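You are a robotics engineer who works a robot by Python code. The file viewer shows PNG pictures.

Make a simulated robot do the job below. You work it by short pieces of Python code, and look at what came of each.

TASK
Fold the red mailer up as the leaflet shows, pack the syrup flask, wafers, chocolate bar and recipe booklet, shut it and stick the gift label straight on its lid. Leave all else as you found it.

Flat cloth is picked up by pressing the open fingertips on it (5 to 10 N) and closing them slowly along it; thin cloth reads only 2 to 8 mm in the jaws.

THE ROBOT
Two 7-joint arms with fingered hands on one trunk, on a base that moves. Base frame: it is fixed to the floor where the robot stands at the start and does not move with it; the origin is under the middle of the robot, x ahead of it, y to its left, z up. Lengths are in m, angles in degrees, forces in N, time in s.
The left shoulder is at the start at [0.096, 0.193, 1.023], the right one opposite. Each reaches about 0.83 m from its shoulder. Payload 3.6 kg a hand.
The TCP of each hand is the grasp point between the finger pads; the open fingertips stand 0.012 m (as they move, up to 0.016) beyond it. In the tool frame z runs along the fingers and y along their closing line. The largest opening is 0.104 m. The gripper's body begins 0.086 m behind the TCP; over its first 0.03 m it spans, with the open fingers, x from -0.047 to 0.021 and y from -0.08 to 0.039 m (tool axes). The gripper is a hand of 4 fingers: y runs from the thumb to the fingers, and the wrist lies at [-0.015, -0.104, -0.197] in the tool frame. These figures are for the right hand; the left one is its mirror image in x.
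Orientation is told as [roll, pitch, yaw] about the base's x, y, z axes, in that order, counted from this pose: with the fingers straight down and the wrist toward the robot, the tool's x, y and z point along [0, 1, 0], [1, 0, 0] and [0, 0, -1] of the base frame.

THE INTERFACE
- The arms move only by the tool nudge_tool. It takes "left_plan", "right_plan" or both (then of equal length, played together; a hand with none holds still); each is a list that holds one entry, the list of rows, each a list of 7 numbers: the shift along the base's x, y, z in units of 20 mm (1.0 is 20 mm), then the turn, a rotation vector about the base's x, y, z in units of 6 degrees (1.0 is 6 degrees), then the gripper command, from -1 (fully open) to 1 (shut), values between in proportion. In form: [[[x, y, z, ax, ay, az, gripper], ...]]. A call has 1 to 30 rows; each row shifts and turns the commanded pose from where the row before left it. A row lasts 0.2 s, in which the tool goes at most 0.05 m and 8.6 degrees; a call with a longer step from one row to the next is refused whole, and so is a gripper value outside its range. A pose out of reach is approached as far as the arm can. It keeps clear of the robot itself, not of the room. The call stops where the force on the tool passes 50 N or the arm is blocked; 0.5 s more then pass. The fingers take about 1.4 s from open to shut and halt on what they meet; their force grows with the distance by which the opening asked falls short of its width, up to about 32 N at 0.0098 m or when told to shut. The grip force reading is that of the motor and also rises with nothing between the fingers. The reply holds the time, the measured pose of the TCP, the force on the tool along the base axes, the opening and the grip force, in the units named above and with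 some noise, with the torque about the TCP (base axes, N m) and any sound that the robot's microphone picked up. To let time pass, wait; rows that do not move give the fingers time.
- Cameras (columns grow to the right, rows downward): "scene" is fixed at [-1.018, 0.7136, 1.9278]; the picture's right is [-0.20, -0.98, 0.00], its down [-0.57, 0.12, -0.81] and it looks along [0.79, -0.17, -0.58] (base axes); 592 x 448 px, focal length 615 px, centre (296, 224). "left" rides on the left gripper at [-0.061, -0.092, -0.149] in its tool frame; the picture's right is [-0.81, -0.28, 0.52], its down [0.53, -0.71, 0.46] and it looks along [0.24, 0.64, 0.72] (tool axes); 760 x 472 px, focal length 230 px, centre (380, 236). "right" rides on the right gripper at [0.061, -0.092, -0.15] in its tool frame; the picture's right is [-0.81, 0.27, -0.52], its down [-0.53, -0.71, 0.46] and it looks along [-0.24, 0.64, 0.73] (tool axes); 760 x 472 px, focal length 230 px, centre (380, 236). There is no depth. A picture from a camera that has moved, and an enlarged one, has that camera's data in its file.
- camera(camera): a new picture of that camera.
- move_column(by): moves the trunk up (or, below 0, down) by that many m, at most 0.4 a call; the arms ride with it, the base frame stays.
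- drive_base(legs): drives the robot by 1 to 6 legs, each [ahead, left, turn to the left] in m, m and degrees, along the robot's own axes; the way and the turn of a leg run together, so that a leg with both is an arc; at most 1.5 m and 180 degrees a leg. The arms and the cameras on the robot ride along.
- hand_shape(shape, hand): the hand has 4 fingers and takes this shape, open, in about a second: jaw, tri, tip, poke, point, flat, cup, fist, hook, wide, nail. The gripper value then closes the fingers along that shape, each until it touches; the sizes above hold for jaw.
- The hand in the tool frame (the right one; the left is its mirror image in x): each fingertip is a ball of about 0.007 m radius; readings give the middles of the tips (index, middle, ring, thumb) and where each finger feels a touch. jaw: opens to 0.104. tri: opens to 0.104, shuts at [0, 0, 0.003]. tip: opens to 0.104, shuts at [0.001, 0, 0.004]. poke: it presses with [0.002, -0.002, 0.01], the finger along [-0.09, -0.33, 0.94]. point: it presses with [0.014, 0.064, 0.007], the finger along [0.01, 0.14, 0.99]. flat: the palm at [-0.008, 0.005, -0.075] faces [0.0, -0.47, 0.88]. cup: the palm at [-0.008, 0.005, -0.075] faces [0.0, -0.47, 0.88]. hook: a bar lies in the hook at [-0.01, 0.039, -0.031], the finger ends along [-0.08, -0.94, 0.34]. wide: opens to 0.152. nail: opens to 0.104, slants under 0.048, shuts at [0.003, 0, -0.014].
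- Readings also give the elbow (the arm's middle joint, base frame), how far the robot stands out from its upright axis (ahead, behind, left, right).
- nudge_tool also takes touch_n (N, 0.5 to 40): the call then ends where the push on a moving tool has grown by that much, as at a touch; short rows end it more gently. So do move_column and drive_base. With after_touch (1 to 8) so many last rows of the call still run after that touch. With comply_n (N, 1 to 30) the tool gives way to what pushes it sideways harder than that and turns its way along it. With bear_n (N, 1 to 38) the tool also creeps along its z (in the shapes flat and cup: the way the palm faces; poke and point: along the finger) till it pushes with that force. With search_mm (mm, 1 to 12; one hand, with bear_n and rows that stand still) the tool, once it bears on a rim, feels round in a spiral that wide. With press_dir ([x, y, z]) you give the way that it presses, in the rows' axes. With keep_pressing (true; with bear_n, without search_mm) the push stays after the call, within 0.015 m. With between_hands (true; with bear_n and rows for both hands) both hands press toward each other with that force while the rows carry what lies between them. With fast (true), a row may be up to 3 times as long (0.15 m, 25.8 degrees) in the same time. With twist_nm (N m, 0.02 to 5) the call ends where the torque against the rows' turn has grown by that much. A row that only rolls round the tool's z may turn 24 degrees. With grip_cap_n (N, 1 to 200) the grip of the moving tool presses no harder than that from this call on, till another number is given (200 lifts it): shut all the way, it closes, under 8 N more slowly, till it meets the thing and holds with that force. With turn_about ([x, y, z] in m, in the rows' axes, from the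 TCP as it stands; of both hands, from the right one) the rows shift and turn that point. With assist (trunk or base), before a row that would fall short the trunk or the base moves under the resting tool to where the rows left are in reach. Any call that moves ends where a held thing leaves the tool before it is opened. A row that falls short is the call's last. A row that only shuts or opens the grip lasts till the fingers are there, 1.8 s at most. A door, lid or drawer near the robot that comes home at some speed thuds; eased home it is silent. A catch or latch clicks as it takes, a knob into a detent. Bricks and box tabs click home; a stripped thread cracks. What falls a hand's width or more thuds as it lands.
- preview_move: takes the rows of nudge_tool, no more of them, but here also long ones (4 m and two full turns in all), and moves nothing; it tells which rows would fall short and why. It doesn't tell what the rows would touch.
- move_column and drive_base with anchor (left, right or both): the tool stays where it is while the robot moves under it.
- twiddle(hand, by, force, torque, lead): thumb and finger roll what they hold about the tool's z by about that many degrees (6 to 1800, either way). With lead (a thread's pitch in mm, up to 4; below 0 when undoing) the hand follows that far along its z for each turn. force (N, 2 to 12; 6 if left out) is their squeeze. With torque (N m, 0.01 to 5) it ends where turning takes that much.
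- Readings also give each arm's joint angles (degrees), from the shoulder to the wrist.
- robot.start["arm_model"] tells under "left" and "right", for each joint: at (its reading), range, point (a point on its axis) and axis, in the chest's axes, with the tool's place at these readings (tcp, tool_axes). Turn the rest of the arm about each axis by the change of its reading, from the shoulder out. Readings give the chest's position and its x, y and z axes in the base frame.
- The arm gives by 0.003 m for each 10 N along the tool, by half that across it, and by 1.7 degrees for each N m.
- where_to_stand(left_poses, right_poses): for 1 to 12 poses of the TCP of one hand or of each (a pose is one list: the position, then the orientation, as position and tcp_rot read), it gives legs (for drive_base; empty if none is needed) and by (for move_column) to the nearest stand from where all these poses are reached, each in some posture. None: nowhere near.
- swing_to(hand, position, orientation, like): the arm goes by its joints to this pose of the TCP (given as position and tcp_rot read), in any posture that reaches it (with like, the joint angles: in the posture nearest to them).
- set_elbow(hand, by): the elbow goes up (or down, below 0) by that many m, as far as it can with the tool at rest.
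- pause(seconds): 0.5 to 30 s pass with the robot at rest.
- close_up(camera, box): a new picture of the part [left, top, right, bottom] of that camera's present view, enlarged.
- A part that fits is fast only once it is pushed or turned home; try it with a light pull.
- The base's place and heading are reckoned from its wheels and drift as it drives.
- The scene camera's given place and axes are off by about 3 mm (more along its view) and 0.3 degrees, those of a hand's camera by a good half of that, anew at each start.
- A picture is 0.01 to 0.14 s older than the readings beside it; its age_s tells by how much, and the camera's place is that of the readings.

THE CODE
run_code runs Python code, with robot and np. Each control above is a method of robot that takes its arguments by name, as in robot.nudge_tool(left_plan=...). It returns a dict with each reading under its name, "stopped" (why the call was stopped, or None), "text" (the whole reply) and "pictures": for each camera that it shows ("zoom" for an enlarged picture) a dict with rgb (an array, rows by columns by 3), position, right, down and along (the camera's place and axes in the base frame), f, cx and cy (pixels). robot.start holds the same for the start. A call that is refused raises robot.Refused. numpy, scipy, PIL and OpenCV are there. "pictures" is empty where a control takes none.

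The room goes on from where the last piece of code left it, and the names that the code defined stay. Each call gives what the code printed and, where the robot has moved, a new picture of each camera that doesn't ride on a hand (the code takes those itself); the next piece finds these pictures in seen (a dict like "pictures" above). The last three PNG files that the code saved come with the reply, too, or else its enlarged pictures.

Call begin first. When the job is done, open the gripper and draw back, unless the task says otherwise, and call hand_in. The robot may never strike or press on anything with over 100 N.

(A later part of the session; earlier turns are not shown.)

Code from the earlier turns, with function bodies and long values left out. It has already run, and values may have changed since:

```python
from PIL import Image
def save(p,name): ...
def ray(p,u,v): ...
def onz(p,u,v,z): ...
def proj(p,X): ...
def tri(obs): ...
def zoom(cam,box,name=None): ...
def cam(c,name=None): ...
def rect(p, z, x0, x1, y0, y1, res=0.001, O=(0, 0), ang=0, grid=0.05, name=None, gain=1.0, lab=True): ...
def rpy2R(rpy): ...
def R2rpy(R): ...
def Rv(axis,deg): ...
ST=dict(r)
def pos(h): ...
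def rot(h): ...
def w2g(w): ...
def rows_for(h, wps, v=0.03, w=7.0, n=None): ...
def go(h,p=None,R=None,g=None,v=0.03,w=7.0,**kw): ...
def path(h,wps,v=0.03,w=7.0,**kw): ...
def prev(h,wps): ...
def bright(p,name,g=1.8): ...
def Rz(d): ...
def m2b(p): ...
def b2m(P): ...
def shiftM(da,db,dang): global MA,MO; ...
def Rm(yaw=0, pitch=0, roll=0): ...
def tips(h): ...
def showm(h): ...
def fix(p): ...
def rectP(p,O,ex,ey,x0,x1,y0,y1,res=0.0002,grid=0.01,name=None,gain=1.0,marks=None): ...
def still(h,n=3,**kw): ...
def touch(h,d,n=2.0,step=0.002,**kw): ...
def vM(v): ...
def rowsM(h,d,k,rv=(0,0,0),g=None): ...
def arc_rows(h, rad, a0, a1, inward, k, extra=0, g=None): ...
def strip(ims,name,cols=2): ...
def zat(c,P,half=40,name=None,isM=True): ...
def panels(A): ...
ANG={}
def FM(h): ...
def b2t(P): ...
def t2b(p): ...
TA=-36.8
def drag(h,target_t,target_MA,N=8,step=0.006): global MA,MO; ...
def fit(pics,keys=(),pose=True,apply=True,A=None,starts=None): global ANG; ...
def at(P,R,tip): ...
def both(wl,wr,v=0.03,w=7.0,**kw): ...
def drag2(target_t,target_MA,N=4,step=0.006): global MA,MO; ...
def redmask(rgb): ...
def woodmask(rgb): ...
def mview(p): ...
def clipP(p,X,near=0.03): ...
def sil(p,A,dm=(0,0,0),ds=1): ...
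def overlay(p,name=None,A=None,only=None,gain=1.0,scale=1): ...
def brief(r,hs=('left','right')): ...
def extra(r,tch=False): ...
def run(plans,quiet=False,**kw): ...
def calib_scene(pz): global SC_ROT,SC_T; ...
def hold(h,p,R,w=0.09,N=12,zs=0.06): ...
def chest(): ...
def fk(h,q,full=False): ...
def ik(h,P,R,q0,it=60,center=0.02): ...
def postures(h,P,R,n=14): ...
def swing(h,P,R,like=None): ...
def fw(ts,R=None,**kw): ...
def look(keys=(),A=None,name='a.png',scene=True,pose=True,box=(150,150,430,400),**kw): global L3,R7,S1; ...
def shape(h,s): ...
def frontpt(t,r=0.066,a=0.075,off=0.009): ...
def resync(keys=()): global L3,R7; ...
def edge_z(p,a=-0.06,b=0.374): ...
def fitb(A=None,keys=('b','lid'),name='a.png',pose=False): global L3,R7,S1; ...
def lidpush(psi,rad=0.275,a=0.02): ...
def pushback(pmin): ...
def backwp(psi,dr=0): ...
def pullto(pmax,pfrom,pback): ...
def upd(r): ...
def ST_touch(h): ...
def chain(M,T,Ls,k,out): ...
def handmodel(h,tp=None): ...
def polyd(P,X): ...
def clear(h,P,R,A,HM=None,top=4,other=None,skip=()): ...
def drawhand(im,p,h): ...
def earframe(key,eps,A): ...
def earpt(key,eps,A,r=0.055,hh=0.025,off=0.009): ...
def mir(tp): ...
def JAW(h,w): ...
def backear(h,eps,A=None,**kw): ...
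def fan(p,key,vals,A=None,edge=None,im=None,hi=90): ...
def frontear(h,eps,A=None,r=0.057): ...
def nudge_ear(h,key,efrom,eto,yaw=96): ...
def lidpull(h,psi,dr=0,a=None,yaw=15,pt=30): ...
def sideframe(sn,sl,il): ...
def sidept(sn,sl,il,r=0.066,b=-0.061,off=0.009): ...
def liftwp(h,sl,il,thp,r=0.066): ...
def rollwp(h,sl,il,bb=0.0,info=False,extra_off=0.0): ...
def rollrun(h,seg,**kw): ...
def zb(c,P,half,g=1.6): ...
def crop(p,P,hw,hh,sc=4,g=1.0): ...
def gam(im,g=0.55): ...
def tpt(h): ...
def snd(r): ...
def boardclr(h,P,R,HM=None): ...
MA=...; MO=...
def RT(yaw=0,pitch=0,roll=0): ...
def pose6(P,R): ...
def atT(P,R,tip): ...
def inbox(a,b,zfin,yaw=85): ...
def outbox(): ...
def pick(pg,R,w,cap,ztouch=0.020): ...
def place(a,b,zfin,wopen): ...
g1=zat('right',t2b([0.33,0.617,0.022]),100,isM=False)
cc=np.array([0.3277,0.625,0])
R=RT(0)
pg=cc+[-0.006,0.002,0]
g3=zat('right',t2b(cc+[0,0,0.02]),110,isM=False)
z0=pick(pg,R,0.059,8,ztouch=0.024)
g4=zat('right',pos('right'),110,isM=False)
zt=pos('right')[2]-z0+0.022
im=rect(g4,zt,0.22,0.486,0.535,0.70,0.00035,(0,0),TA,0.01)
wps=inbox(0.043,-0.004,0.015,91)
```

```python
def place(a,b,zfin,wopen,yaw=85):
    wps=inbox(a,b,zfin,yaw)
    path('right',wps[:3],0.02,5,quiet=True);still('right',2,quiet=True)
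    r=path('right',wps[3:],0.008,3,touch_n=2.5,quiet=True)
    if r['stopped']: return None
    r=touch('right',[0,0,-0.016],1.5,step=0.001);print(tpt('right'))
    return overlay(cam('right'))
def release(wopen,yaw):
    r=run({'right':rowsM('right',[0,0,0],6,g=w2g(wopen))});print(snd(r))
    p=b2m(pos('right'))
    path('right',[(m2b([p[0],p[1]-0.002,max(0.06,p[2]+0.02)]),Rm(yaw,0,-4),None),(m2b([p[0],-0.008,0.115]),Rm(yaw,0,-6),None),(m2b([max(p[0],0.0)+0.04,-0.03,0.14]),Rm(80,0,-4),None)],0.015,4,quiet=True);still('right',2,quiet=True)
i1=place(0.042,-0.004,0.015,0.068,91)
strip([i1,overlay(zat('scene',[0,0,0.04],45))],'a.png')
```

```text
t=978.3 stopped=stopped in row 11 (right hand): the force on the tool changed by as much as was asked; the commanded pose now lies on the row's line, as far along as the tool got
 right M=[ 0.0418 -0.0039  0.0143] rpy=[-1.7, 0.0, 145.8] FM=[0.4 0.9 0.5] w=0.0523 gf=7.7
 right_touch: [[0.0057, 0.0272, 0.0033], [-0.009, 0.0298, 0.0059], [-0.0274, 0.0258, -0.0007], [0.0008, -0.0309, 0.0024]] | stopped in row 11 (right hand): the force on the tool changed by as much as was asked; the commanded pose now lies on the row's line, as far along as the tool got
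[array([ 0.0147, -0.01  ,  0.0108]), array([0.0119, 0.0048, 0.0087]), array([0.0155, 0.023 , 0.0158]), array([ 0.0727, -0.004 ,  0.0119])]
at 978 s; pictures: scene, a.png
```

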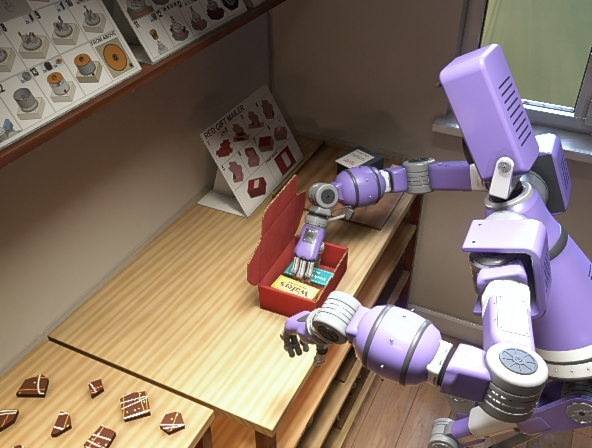

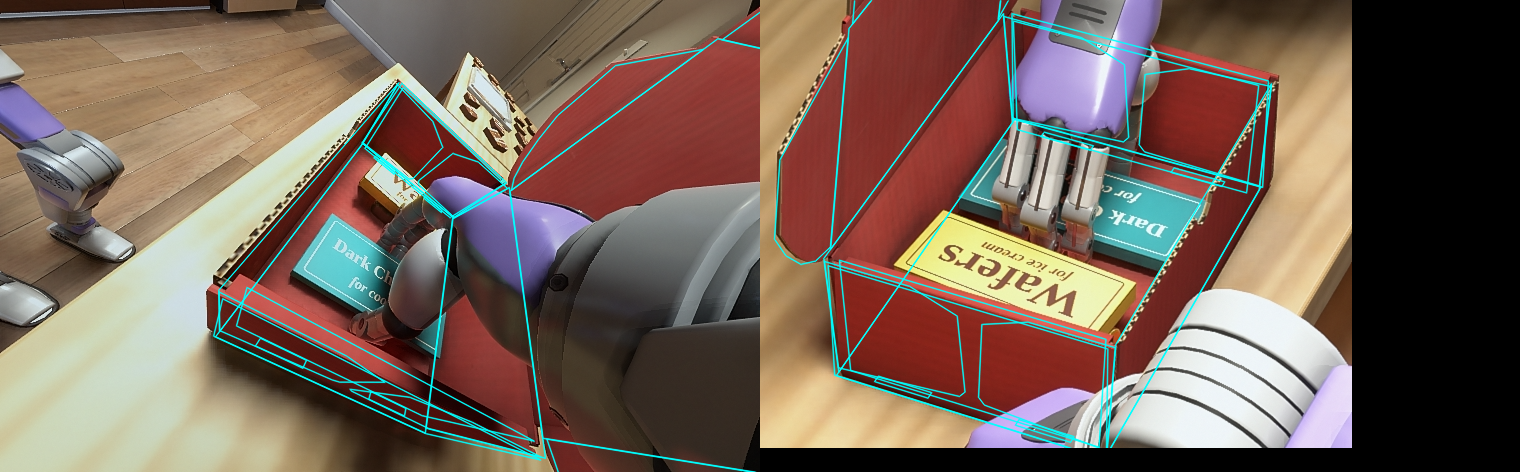

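```python
release(0.066,91);i1=cam('right')
for w in [(t2b([0.16,0.43,0.15]),RT(55),None),(t2b([0.36,0.42,0.15]),RT(22),None),(t2b([0.57,0.43,0.14]),RT(5),w2g(0.07))]:
    print(prev('right',[w])['text'][:0]);r=path('right',[w],0.025,6,quiet=True);print(r['stands out'],r['right_joint angles'])
still('right',2,quiet=True)
g1=zat('right',t2b([0.55,0.44,0.022]),100,isM=False)
strip([i1,gam(g1['rgb'],0.6),gam(rect(g1,0.824,0.42,0.686,0.36,0.525,0.00035,(0,0),TA,0.01),0.6),gam(rect(g1,0.812,0.42,0.686,0.36,0.525,0.00035,(0,0),TA,0.01),0.6)],'a.png')
```

```text
t=980.5 stopped=None
 right M=[ 0.0418 -0.0038  0.0143] rpy=[-1.7, 0.0, 145.8] FM=[ 0.4  0.6 -0.3] w=0.0671 gf=0.1
[]
every row is in reach
right fingertips at the last pose, as now bent (base frame): [[0.367, 0.284, 0.946], [0.383, 0.289, 0.946], [0.399, 0.294, 0.95], [0.398, 0.209, 0.946]]

[0.574, 0.267, 0.586, 0.54] [98.1, 65.8, -61.5, 109.3, 92.9, -64.1, -14.4]
every row is in reach
right fingertips at the last pose, as now bent (base frame): [[0.545, 0.16, 0.946], [0.561, 0.156, 0.946], [0.578, 0.152, 0.95], [0.53, 0.08, 0.947]]

[0.565, 0.267, 0.586, 0.57] [90.1, 88.1, -57.7, 102.4, 94.8, -55.7, -8.4]
every row is in reach
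right fingertips at the last pose, as now bent (base frame): [[0.728, 0.04, 0.935], [0.743, 0.031, 0.935], [0.757, 0.022, 0.939], [0.691, -0.032, 0.936]]

[0.569, 0.265, 0.586, 0.693] [88.5, 81.8, -53.0, 59.9, 101.7, -60.3, -31.6]
at 991 s; pictures: scene, a.png
```

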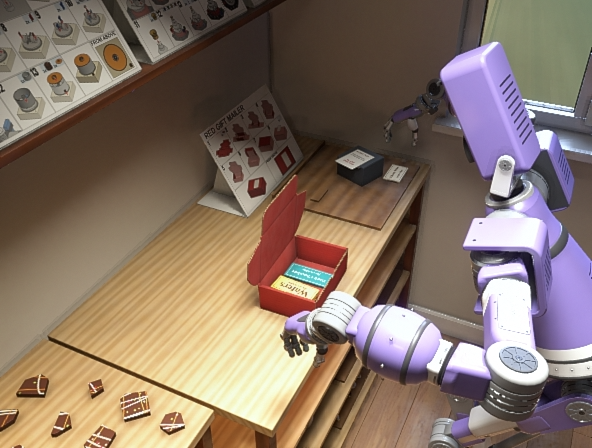

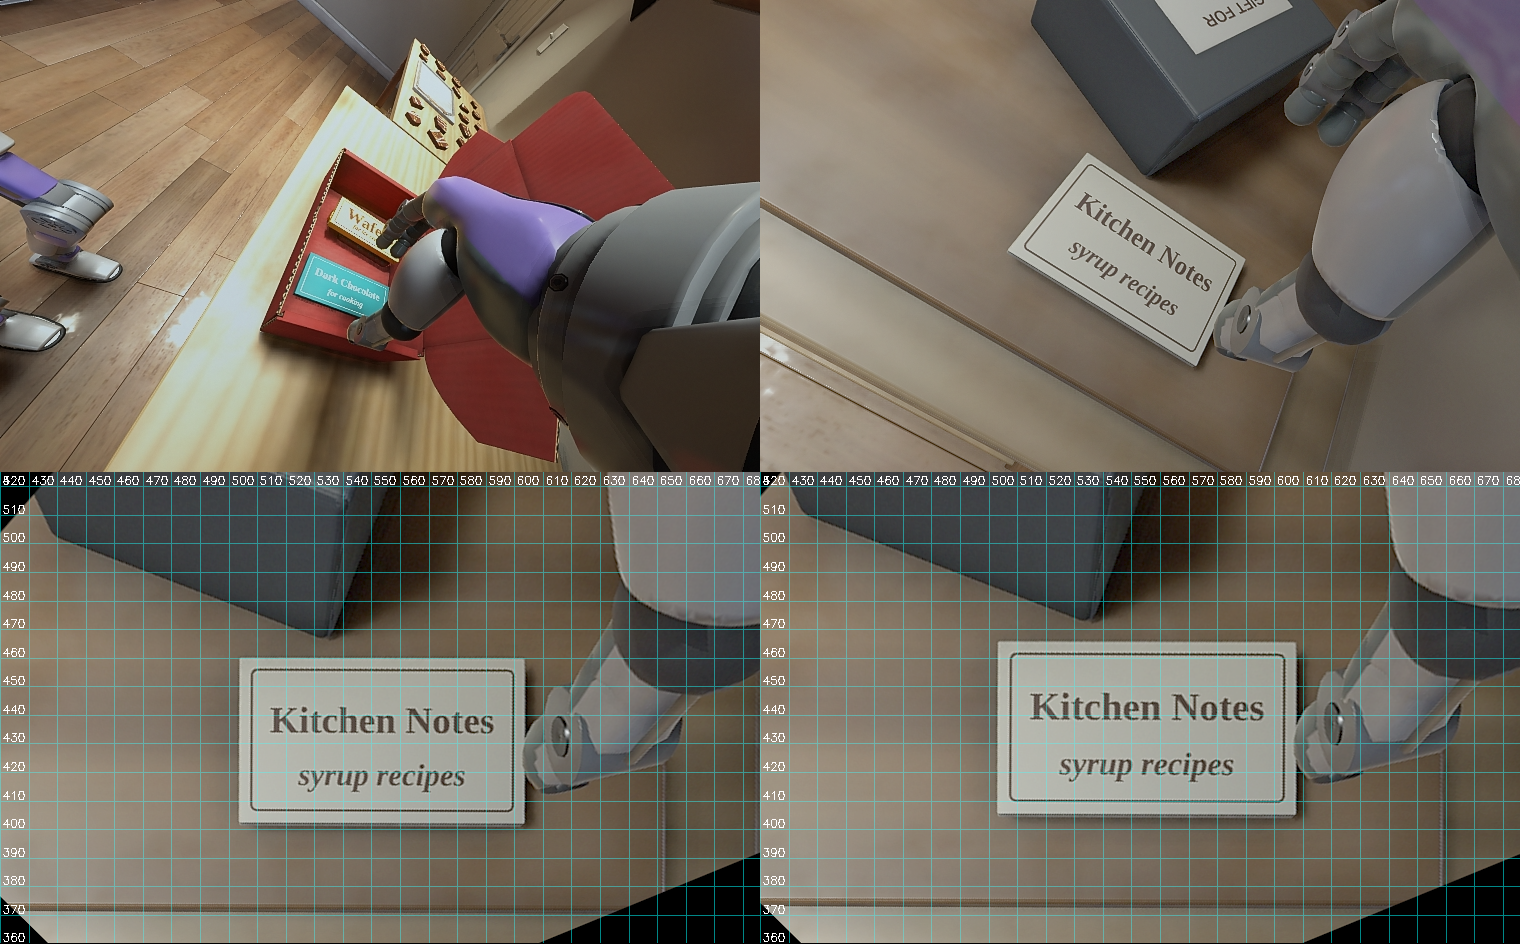

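```python
zs=fix(zoom('scene',(400,70,520,161)))
Image.fromarray(gam(zs['rgb'],0.6)).resize((1184,896),Image.BICUBIC).save('a.png')
print(b2t(ST['right_elbow']))
```

```text
[0.457  0.0721 0.3229]
at 991 s; pictures: a.png
```

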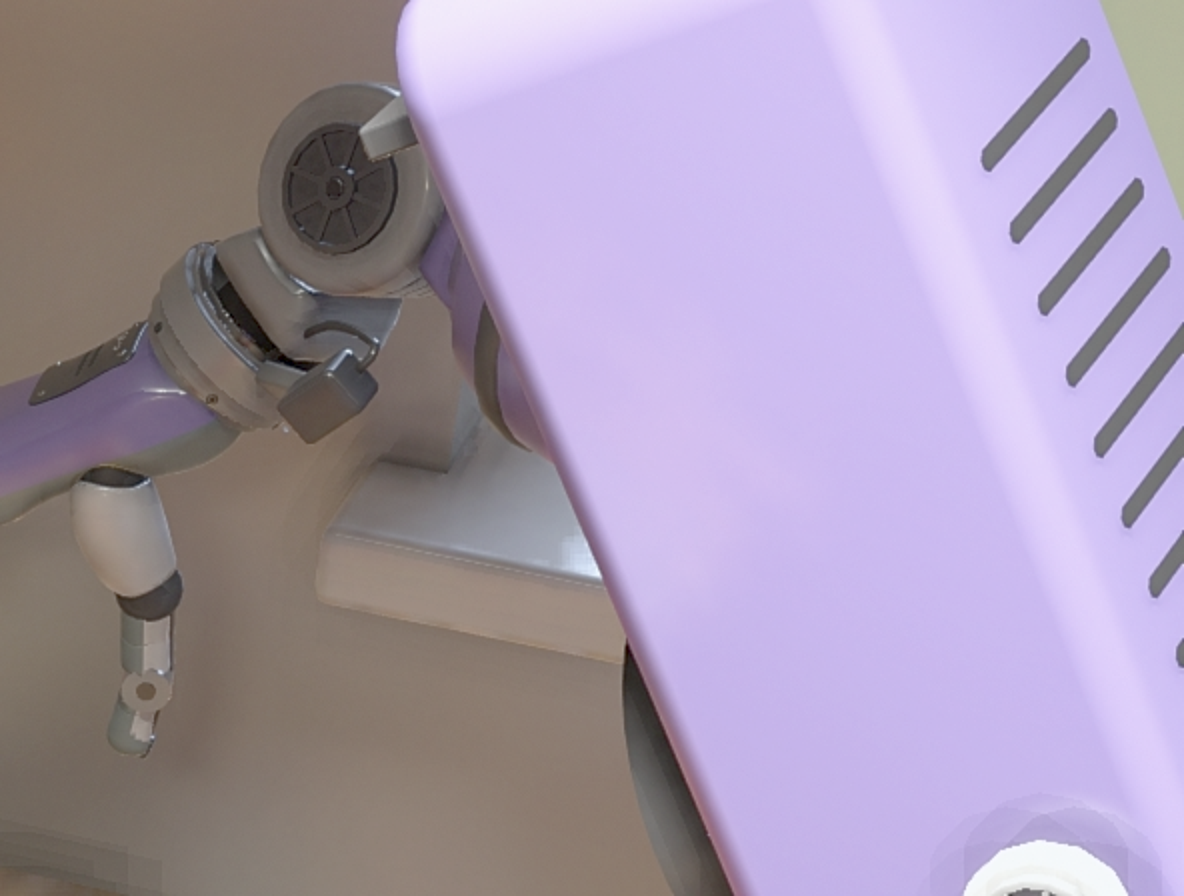

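```python
def onu(p,uu,vv,u0):
    o,d=ray(p,uu,vv);oT=b2t(o);dT=Rz(-TA)@d;return oT+dT*(u0-oT[0])/dT[0]
for uw in(0.69,0.71,0.73):
    X=onu(zs,190,230,uw);print(X,b2t(onz(zs,162.5,266,X[2]+0.8)))
# wall foot from right cam picture: table end / wall line
print(b2t(onz(g1,1357-760,360,0.8)),b2t(onz(g1,1335-760,440,0.8)))
q=np.array(ST['right_joint angles']);J=fk('right',q,True)[2];print([b2t(j).round(3) for j in J])
```

```text
[0.69   0.3329 0.1983] [0.628  0.3358 0.1983]
[0.71   0.3368 0.1887] [0.6473 0.3397 0.1887]
[0.73   0.3406 0.1791] [0.6667 0.3436 0.1791]
[ 0.7022  0.4573 -0.    ] [ 0.7018  0.4128 -0.    ]
[array([ 0.084, -0.003,  0.345]), array([ 0.152, -0.002,  0.345]), array([0.245, 0.011, 0.338]), array([0.456, 0.071, 0.324]), array([0.518, 0.145, 0.326]), array([0.592, 0.327, 0.335]), array([0.589, 0.36 , 0.291])]
at 991 s; pictures: none, as the robot has not moved
```

```python
R=RT(-8);pg=np.array([0.561,0.4315,0])
wps=[(t2b(pg+[0,-0.005,0.13]),R,w2g(0.074)),(t2b(pg+[0,0,0.09]),R,None)]
r=prev('right',wps+[(t2b(pg+[0,0,0.025]),R,None)])
r=path('right',wps,0.015,4,quiet=True);print(r['stands out'])
r=path('right',[(t2b(pg+[0,0,0.045]),R,None)],0.005,touch_n=2.5);r=still('right',2,quiet=True);print(r['stands out'])
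strip([gam(zat('right',t2b(pg+[0,0.02,0.03]),110,isM=False)['rgb'],0.6),gam(zoom('scene',(350,110,470,201))['rgb'],0.7)],'a.png')
```

```text
every row is in reach
right fingertips at the last pose, as now bent (base frame): [[0.733, 0.044, 0.822], [0.745, 0.032, 0.822], [0.757, 0.02, 0.826], [0.677, -0.021, 0.824]]
[0.571, 0.265, 0.586, 0.661]
t=995.2 stopped=None
 right M=[ 0.6598 -0.0628  0.045 ] rpy=[0.3, -0.1, 45.3] FM=[-0.3 -0.2 -0.7] w=0.0746 gf=0.1
[0.569, 0.265, 0.586, 0.666]
at 996 s; pictures: scene, a.png
```

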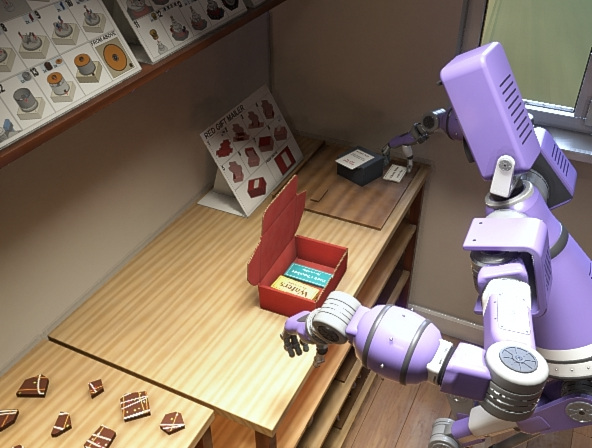

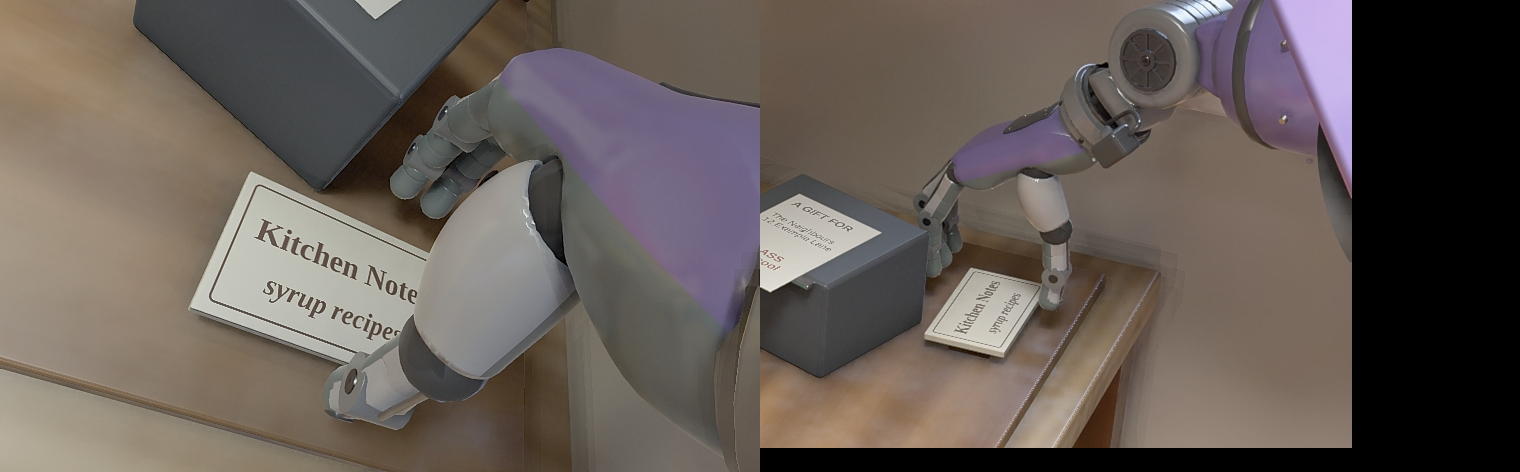

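```python
R=RT(-5.5);pg=np.array([0.558,0.4315,0])
z0=pick(pg,R,0.058,7,ztouch=0.024)
g4=zat('right',pos('right'),110,isM=False)
zt=pos('right')[2]-z0+0.024
im=rect(g4,zt,0.42,0.686,0.36,0.525,0.00035,(0,0),TA,0.01)
strip([gam(g4['rgb'],0.7),gam(im,0.7),gam(zoom('scene',(360,130,440,191))['rgb'],0.7)],'a.png');print(z0,b2t(pos('right')))
```

```text
t=999.8 stopped=stopped in row 11 (right hand): the force on the tool changed by as much as was asked; the commanded pose now lies on the row's line, as far along as the tool got
 right M=[ 0.6544 -0.0617  0.0233] rpy=[0.0, 0.0, 47.4] FM=[-0.2  0.3  0.5] w=0.0746 gf=0.1
 right_touch: [-, [-0.0071, 0.0442, 0.0124], -, -] | stopped in row 11 (right hand): the force on the tool changed by as much as was asked; the commanded pose now lies on the row's line, as far along as the tool got
touch z [0.5565 0.4318 0.0233]
t=1002.9 stopped=None
 right M=[ 0.655  -0.062   0.0264] rpy=[0.0, 0.0, 47.4] FM=[-0.4 -0.1  0.2] w=0.053 gf=7.3
 right_touch: [[0.0059, 0.0265, 0.0045], [-0.0108, 0.0269, 0.0045], [-0.0282, 0.0276, -0.0001], [0.0005, -0.0323, 0.0026]]
t=1005.2 stopped=None
 right M=[ 0.6548 -0.0624  0.0542] rpy=[0.0, 0.0, 47.4] FM=[-0.5 -0.3 -0.2] w=0.053 gf=7.2
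 right_touch: [[0.0057, 0.0261, 0.0034], [-0.011, 0.0255, 0.0034], [-0.0279, 0.0272, 0.0002], [-0.0002, -0.0319, 0.0031]]
0.026399999999999868 [0.557  0.4312 0.0542]
at 1005 s; pictures: scene, a.png
```

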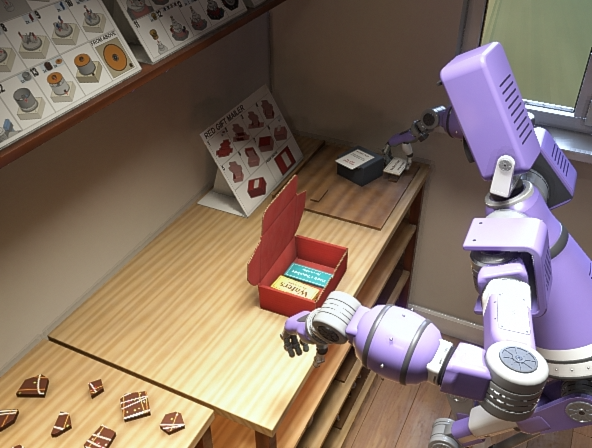

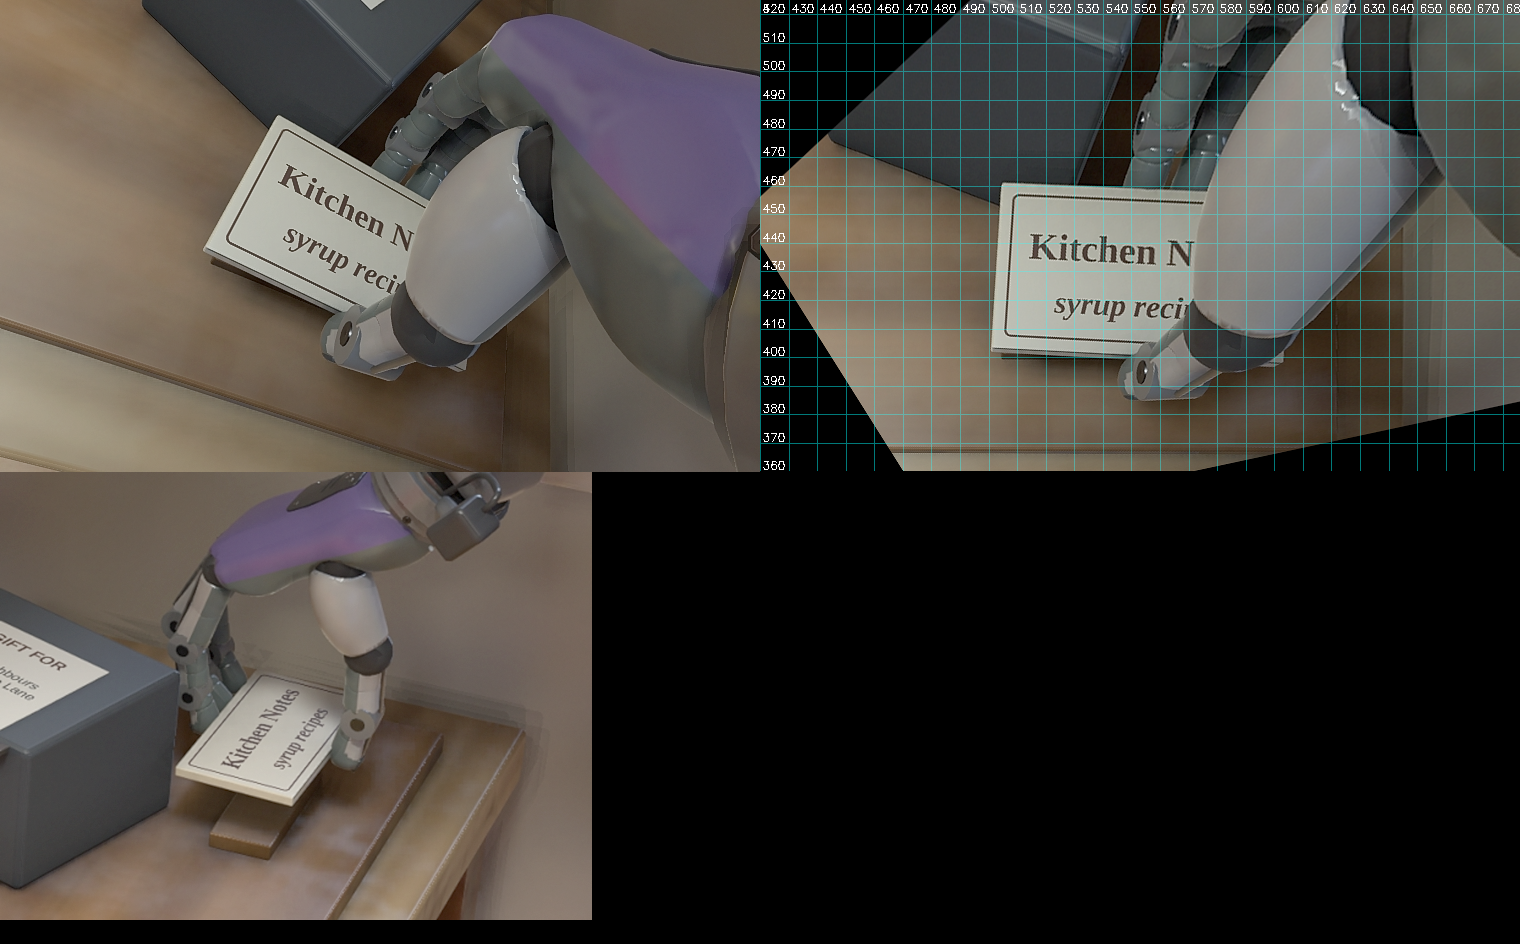

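```python
for w in [(t2b([0.553,0.415,0.125]),RT(-5),None),(t2b([0.36,0.41,0.15]),RT(18),None),(t2b([0.15,0.44,0.15]),RT(60),None)]:
    r=path('right',[w],0.02,5,quiet=True);print(r['stands out'],r['right_grip_width'])
shiftM(0,-0.002,0)
i1=place(0.041,0.006,0.02,0.068,87)
print(i1 is not None)
if i1 is not None: release(0.066,87)
strip([i1,cam('right'),zat('scene',[0,0,0.04],45)],'a.png')
```

```text
[0.549, 0.267, 0.586, 0.659] 0.0525
[0.553, 0.267, 0.586, 0.562] 0.052
[0.58, 0.267, 0.586, 0.525] 0.052
t=1022.7 stopped=stopped in row 16 (right hand): the force on the tool changed by as much as was asked; the commanded pose now lies on the row's line, as far along as the tool got
 right M=[0.0402 0.0063 0.0161] rpy=[-1.6, 0.0, 141.9] FM=[-0.9  0.9  1.5] w=0.0525 gf=6.9
 right_touch: [[0.0063, 0.0255, 0.0035], [-0.0128, 0.0269, 0.0043], [-0.027, 0.0269, 0.0001], [-0.0005, -0.0312, 0.0025]] | stopped in row 16 (right hand): the force on the tool changed by as much as was asked; the commanded pose now lies on the row's line, as far along as the tool got
[array([0.0145, 0.0014, 0.0124]), array([0.014 , 0.0205, 0.0122]), array([0.0147, 0.0346, 0.0168]), array([0.0714, 0.0053, 0.0136])]
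True
t=1024.8 stopped=None
 right M=[0.0411 0.0067 0.0173] rpy=[-1.6, 0.0, 141.9] FM=[ 0.6 -0.2 -0.5] w=0.0669 gf=0.1
[]
at 1028 s; pictures: scene, a.png
```

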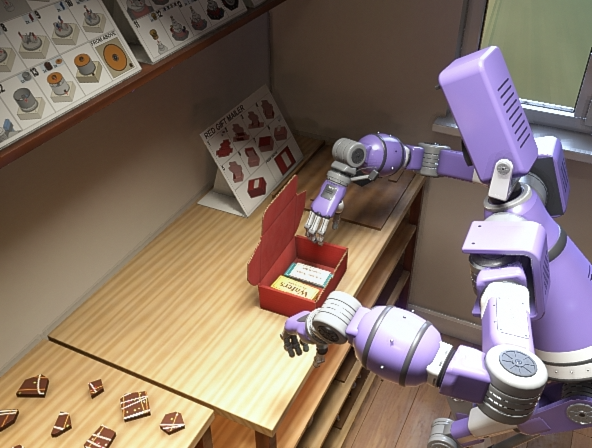

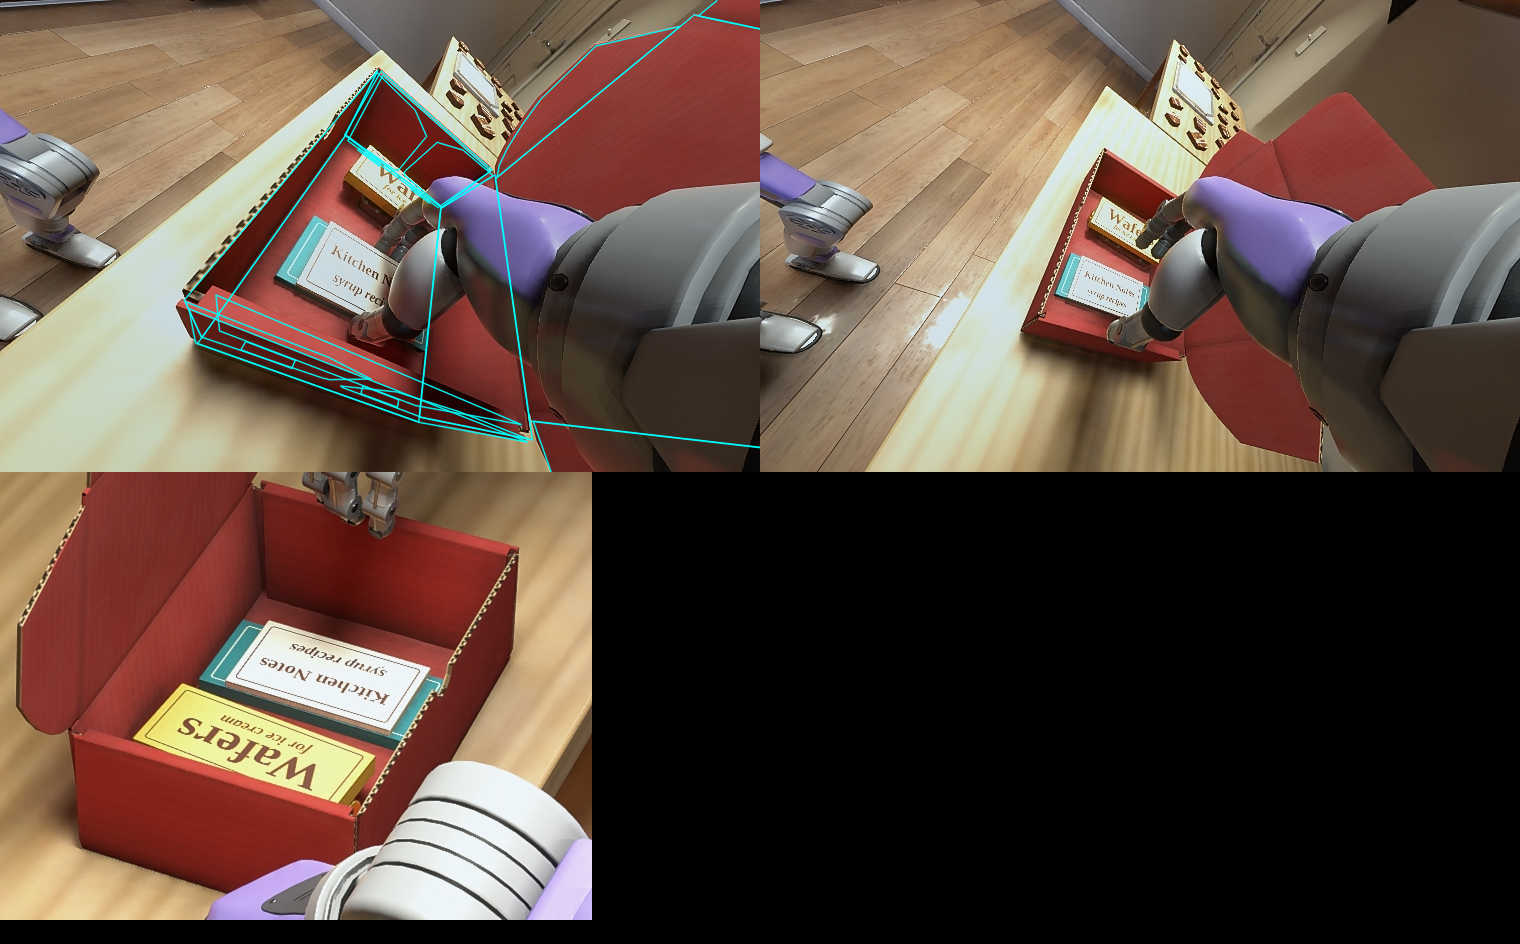

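```python
path('right',[(m2b([0.20,-0.05,0.16]),Rm(60,5),None),(m2b([0.30,-0.06,0.17]),Rm(50,5),None)],0.025,6,quiet=True)
r=upd(robot.drive_base(legs=[[0.03,0.06,0]]));print(r['stopped'],b2t([*r['robot x, y, heading'][:2],0]),r['robot x, y, heading'])
shape('left','poke');shape('right','poke')
wl=[(t2b([-0.38,0.38,0.18]),RT(-35,3),None),(m2b([-0.14,-0.03,0.16]),Rm(-35,3),None)]
r=prev('left',wl);path('left',wl,0.025,6,quiet=True);still('left',2,quiet=True)
look(keys=('b','lid'),name='b.png')
zl=zat('left',[0,0,0.03],100)
strip([overlay(zl),rect(zl,0.817,-0.152,0.152,-0.094,0.094,0.0004,MO,MA,0.02),rect(zl,0.836,-0.152,0.152,-0.094,0.094,0.0004,MO,MA,0.02)],'a.png')
```

```text
None [-0.095  -0.0513 -0.8   ] [-0.1068, 0.0158, 54.6]
every row is in reach
left fingertips at the last pose, as now bent (base frame): [[0.074, 0.494, 0.957], [0.063, 0.501, 1.007], [0.054, 0.516, 1.015], [0.069, 0.488, 1.001]]
fit [ 0.0005 -0.0004  0.4399] {'b': np.float64(86.0), 'lid': np.float64(9.3)} -0.691
T [-0.0987  0.4734 -0.    ] 2.0
at 1041 s; pictures: scene, b.png, a.png
```

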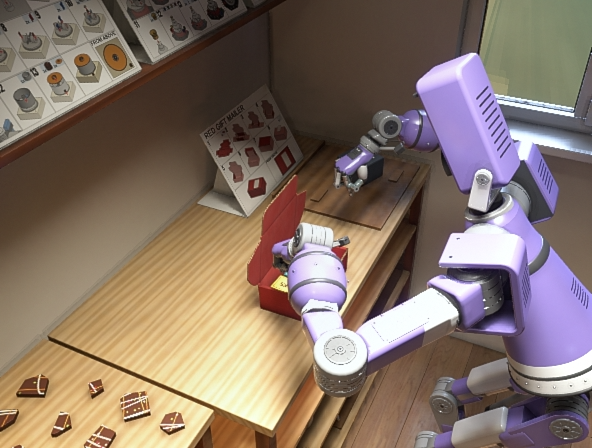

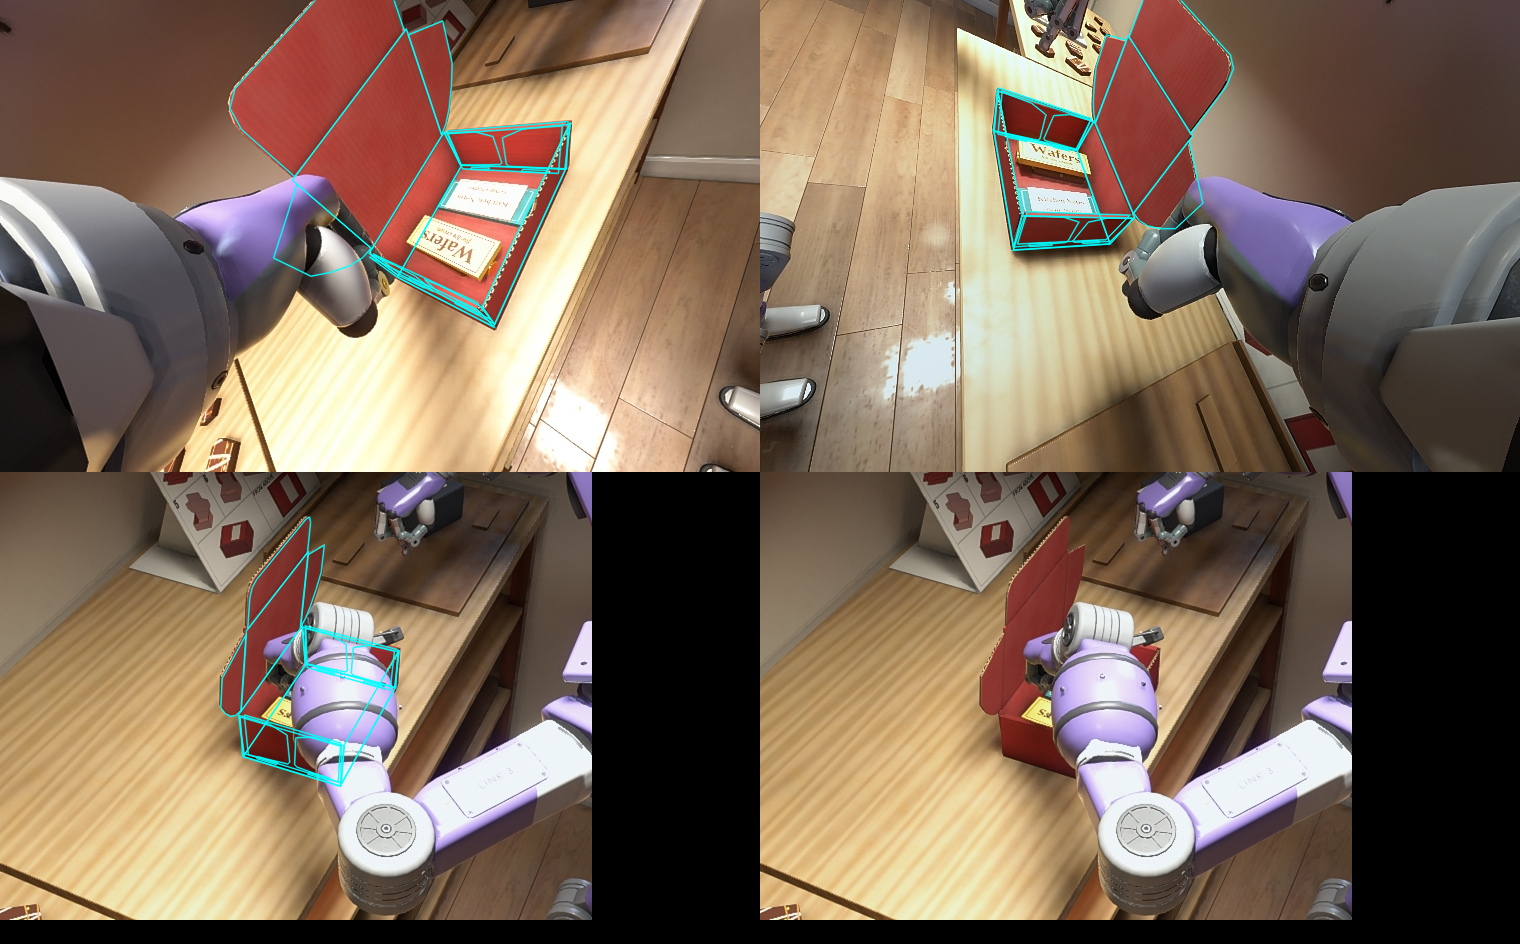

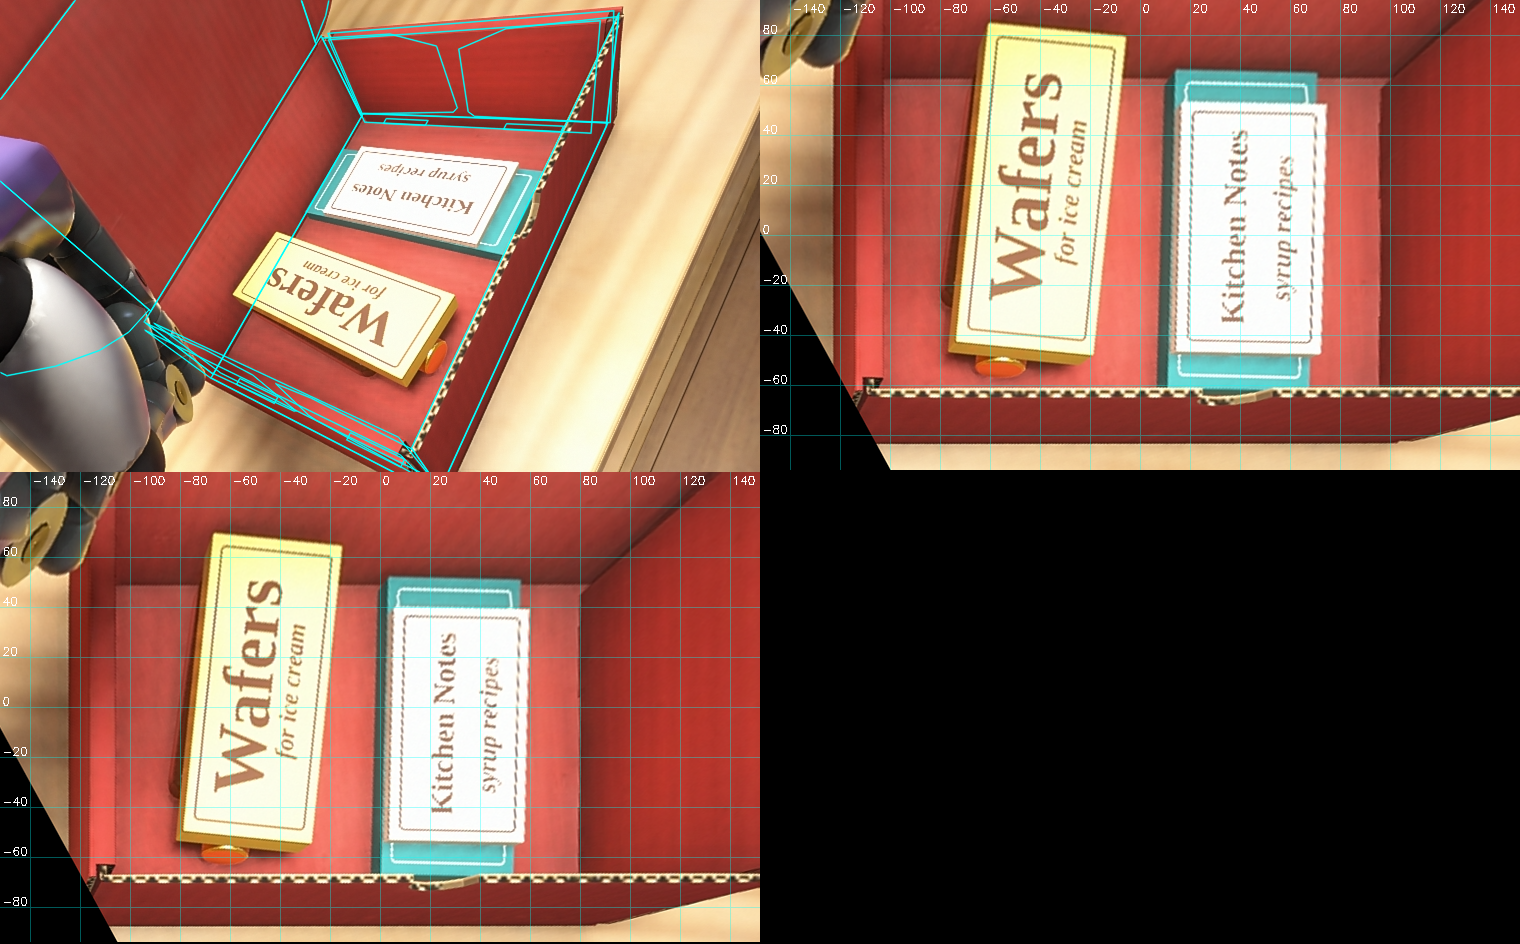

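```python
def lidframe(A):
    P=panels(A)['lid'];O=(P[0]+P[1])/2;e=(P[2]+P[3])/2-O;e/=np.linalg.norm(e);n=np.array([0,e[2],-e[1]])  # outer normal
    return O,e,n
def flappt(sn,phi,A,d=0.057,s=0.065,off=0.0085):
    O,e,n=lidframe(A);sg=1 if sn=='r' else -1;x=np.array([sg,0,0.]);t=np.radians(phi)
    ef=x*np.cos(t)-n*np.sin(t);nf=x*np.sin(t)+n*np.cos(t)
    return O+0.107*x+s*e+d*ef+off*nf
def goodsclr(h,P,R,HM=None):
    S,nm=HM or handmodel(h);X=np.array([b2m(P+R@s[:3]) for s in S]);out=[]
    for k,c,hf,ang,top in(('wafers',(-0.048,0.008),(0.027,0.061),-5.5,0.037),('choc',(0.045,0.003),(0.031,0.067),0,0.018)):
        Y=(X-[*c,0])@Rz(ang);d=np.sqrt(np.maximum(np.abs(Y[:,0])-hf[0],0)**2+np.maximum(np.abs(Y[:,1])-hf[1],0)**2+np.maximum(Y[:,2]-top,0)**2)-S[:,3];i=d.argmin();out.append((round(d[i]*1000),k,nm[i]))
    return out
il_=np.array(ST['left_fingertips'][0]);ix=np.array(ST['right_fingertips'][0])
for yaw,pt in((-15,15),(-25,15),(-25,10),(-35,12)):
    RH=Rm(yaw,pt);PH=at([-0.003,-0.005,0.009],RH,il_);print(yaw,pt,clear('left',PH,RH,ANG,top=4,skip=('base',)),goodsclr('left',PH,RH))
RH=Rm(-22,13);PH=at([-0.003,-0.005,0.009],RH,il_);oH=('left',PH,RH,None)
def flapwp(h,phi,A,d=0.057,s=0.065,off=0.0085,info=None):
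    sg=1 if h=='right' else -1;R=Rm(sg*np.interp(phi,[0,60,135],[112,95,68]),np.interp(phi,[0,60,135],[58,55,55]))
    P=at(flappt(h[0],phi,A,d,s,off),R,np.array(ST[h+'_fingertips'][0]))
    if info is not None: print(phi,b2m(P).round(3),clear(h,P,R,{**A,'d'+h[0]:phi},top=4,other=info))
    return (P,R,None)
for phi,dl in((0,0),(15,12),(30,18),(50,12),(70,6),(90,3),(110,0),(130,-3)):
    w=flapwp('right',phi,{**ANG,'lid':ANG['lid']+dl},info=oH)
    q,e,mg=ik('right',w[0],w[1],np.array(ST['right_joint angles']));print('    ',np.round(q),round(e,4),round(mg))
```

```text
-15 15 [(2, 'f', 'thenar'), (2, 'table', 'idx2'), (53, 'il', 'wrist'), (54, 'lid', 'palm')] [(2, 'wafers', 'mid1'), (8, 'choc', 'idx2')]
-25 15 [(2, 'table', 'idx2'), (5, 'f', 'thenar'), (42, 'il', 'wrist'), (44, 'efl', 'wrist')] [(0, 'wafers', 'th1'), (8, 'choc', 'idx2')]
-25 10 [(2, 'table', 'idx2'), (9, 'f', 'thenar'), (42, 'lid', 'palm'), (46, 'b', 'palm')] [(3, 'wafers', 'mid1'), (8, 'choc', 'idx1')]
-35 12 [(2, 'table', 'idx2'), (12, 'f', 'thenar'), (39, 'il', 'wrist'), (41, 'lid', 'palm')] [(-3, 'wafers', 'th1'), (8, 'choc', 'idx2')]
0 [0.157 0.086 0.152] [(0, 'dr', 'idx2'), (49, 'lid', 'idx2'), (70, 'tuck', 'mid0'), (73, 'b', 'idx2')]
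     [ 105.   18.  -34.    5.  127. -115.  -99.] 0.1166 0
15 [0.158 0.058 0.147] [(0, 'dr', 'idx2'), (49, 'lid', 'idx2'), (68, 'sr', 'idx2'), (71, 'ebr', 'idx2')]
     [ 102.   19.  -32.    8.  125. -115. -100.] 0.068 0
30 [0.154 0.039 0.138] [(0, 'dr', 'idx2'), (48, 'lid', 'mid0'), (59, 'sr', 'idx2'), (62, 'ebr', 'idx2')]
     [  93.   22.  -21.   22.  118. -115.  -96.] 0.023 0
50 [0.144 0.029 0.137] [(0, 'dr', 'idx2'), (39, 'lid', 'mid0'), (52, 'sr', 'idx2'), (56, 'ebr', 'idx2')]
     [  84.   25.  -21.   38.  124. -107.  -90.] 0.0001 8
70 [0.128 0.023 0.141] [(0, 'dr', 'idx2'), (32, 'lid', 'ring0'), (48, 'sr', 'idx2'), (50, 'ir', 'idx2')]
     [ 73.  27. -15.  58. 123. -95. -82.] 0.0 20
90 [0.11  0.021 0.143] [(0, 'dr', 'idx2'), (23, 'lid', 'ring0'), (44, 'tuck', 'ring0'), (47, 'ir', 'idx2')]
     [ 65.  27. -10.  72. 120. -84. -76.] 0.0 31
110 [0.091 0.025 0.146] [(0, 'dr', 'idx2'), (18, 'lid', 'ring0'), (33, 'tuck', 'palm'), (52, 'ir', 'idx2')]
     [ 60.  27.  -9.  82. 116. -73. -72.] 0.0 42
130 [0.073 0.036 0.15 ] [(-2, 'dr', 'mid0'), (14, 'lid', 'ring0'), (22, 'tuck', 'palm'), (56, 'sr', 'thenar')]
     [ 57.  27. -11.  89. 112. -62. -68.] 0.0 50
at 1041 s; pictures: none, as the robot has not moved
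```

```python
def clear2(h,P,R,A,tipnames=('idx2',),HM=None,other=None,keys=None):
    S,nm=HM or handmodel(h);X=np.array([b2m(P+R@s[:3]) for s in S]);m=np.array([n not in tipnames for n in nm]);best=(1,None,None)
    for k,Q in panels(A).items():
        if k.startswith('slot') or (keys and k not in keys): continue
        d=(polyd(Q,X)-S[:,3]-0.0012)[m];i=d.argmin()
        if d[i]<best[0]: best=(d[i],k,np.array(nm)[m][i])
    return round(best[0]*1000),best[1],str(best[2])
HMp=handmodel('right');q0=np.array(ST['right_joint angles'])
for phi,dl in((0,0),(30,18),(70,6),(130,-3)):
    A={**ANG,'lid':ANG['lid']+dl,'dr':phi};res=[]
    for yaw in(50,65,80,95):
        for pt in(25,40,55):
            for rl in(-15,0,15):
                R=Rm(yaw,pt,rl);P=at(flappt('r',phi,A),R,ix)
                c=clear2('right',P,R,A,HM=HMp,keys=('dr','lid','tuck','sr'))
                if c[0]>=1:
                    q,e,mg=ik('right',P,R,q0)
                    if e<0.002: res.append((round(mg),yaw,pt,rl,c))
    print(phi,sorted(res,reverse=True)[:9])
```

```text
0 []
30 [(55, 50, 25, 15, (2, 'dr', 'th1')), (38, 65, 25, 15, (5, 'dr', 'th1')), (36, 65, 40, 15, (4, 'dr', 'th1')), (34, 80, 40, 0, (2, 'dr', 'th1')), (31, 65, 55, 15, (5, 'dr', 'th1')), (28, 80, 55, 0, (5, 'dr', 'th1')), (25, 95, 55, -15, (4, 'dr', 'idx1')), (23, 95, 25, 0, (3, 'dr', 'idx1')), (23, 80, 25, 15, (7, 'dr', 'idx1'))]
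70 [(51, 50, 55, 15, (6, 'dr', 'idx1')), (50, 65, 55, 0, (4, 'dr', 'idx1')), (49, 65, 40, 0, (2, 'dr', 'idx1')), (49, 50, 40, 15, (4, 'dr', 'idx1')), (48, 50, 25, 15, (2, 'dr', 'th2')), (47, 80, 55, -15, (3, 'dr', 'idx1')), (42, 65, 25, 15, (1, 'dr', 'idx1')), (41, 65, 40, 15, (4, 'dr', 'idx1')), (40, 65, 55, -15, (1, 'dr', 'idx1'))]
130 [(50, 80, 55, -15, (2, 'dr', 'mid0')), (38, 65, 55, -15, (3, 'dr', 'mid0')), (36, 50, 55, 0, (3, 'dr', 'mid0')), (27, 50, 55, -15, (5, 'dr', 'mid0'))]
at 1041 s; pictures: none, as the robot has not moved
```

```python
path('left',[(m2b([-0.14,-0.09,0.17]),Rm(-35,3),None)],0.025,6,quiet=True)
r=upd(robot.drive_base(legs=[[0.06,0,0]]));print(r['stopped'],b2t([*r['robot x, y, heading'][:2],0]))
shape('right','point');print(np.array(ST['right_fingertips']));ixp=np.array(ST['right_fingertips'][0])
HMp=handmodel('right');q0=np.array(ST['right_joint angles'])
for phi,dl in((0,0),(30,18),(70,6),(130,-3)):
    A={**ANG,'lid':ANG['lid']+dl,'dr':phi};res=[]
    for yaw in(55,70,85,100):
        for pt in(10,25,40):
            for rl in(-12,0,12):
                R=Rm(yaw,pt,rl);P=at(flappt('r',phi,A,off=0.0095),R,ixp)
                c=clear2('right',P,R,A,HM=HMp,keys=('dr','lid','tuck','sr'))
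                if c[0]>=0:
                    q,e,mg=ik('right',P,R,q0)
                    if e<0.002: res.append((round(mg),yaw,pt,rl,c))
    print(phi,sorted(res,reverse=True)[:10])
strip([cam('right'),zat('scene',pos('right'),40,isM=False)],'a.png')
```

```text
None [-0.0981  0.0057 -0.8   ]
[[ 0.0141  0.0633  0.    ]
 [-0.0104 -0.007  -0.0574]
 [-0.025  -0.0108 -0.0617]
 [ 0.0178  0.0312 -0.0271]]
0 [(44, 55, 10, 12, (0, 'dr', 'idx1')), (31, 70, 25, 12, (1, 'dr', 'idx1')), (30, 70, 10, 12, (2, 'dr', 'idx1')), (28, 85, 10, 0, (1, 'dr', 'idx1')), (28, 70, 40, 12, (0, 'dr', 'idx1')), (26, 100, 10, -12, (1, 'dr', 'idx1')), (26, 85, 25, 0, (1, 'dr', 'idx1')), (21, 100, 25, -12, (1, 'dr', 'idx1')), (21, 85, 40, 0, (1, 'dr', 'idx1')), (18, 85, 10, 12, (4, 'dr', 'idx1'))]
30 [(48, 70, 25, 0, (7, 'dr', 'idx1')), (46, 55, 40, 12, (6, 'dr', 'idx1')), (44, 85, 10, -12, (6, 'dr', 'idx1')), (44, 70, 10, 0, (7, 'dr', 'idx1')), (43, 85, 25, -12, (7, 'dr', 'idx1')), (43, 70, 40, 0, (6, 'dr', 'idx1')), (43, 70, 40, -12, (3, 'dr', 'idx1')), (43, 55, 25, 12, (7, 'dr', 'idx1')), (41, 55, 10, 12, (8, 'dr', 'idx1')), (37, 70, 25, -12, (4, 'dr', 'idx1'))]
70 [(45, 85, 25, -12, (10, 'dr', 'idx1')), (45, 70, 40, 0, (12, 'dr', 'idx1')), (41, 85, 40, -12, (12, 'dr', 'idx1')), (41, 70, 25, 12, (12, 'dr', 'idx1')), (41, 55, 40, 12, (12, 'dr', 'idx1')), (40, 85, 10, -12, (7, 'dr', 'idx1')), (40, 70, 25, 0, (10, 'dr', 'idx1')), (39, 70, 10, 12, (10, 'dr', 'idx1')), (37, 70, 40, 12, (13, 'dr', 'idx1')), (37, 70, 10, 0, (8, 'dr', 'idx1'))]
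130 [(47, 85, 40, -12, (12, 'dr', 'idx1')), (47, 70, 25, 12, (9, 'dr', 'idx1')), (44, 70, 40, 12, (11, 'dr', 'idx1')), (42, 70, 10, 12, (6, 'dr', 'idx1')), (41, 85, 25, 0, (8, 'dr', 'idx1')), (41, 85, 25, -12, (10, 'dr', 'idx1')), (41, 70, 40, 0, (12, 'dr', 'idx1')), (39, 85, 10, 0, (5, 'lid', 'palm')), (37, 100, 10, -12, (2, 'dr', 'palm')), (37, 85, 40, 0, (10, 'dr', 'idx1'))]
at 1045 s; pictures: scene, a.png
```

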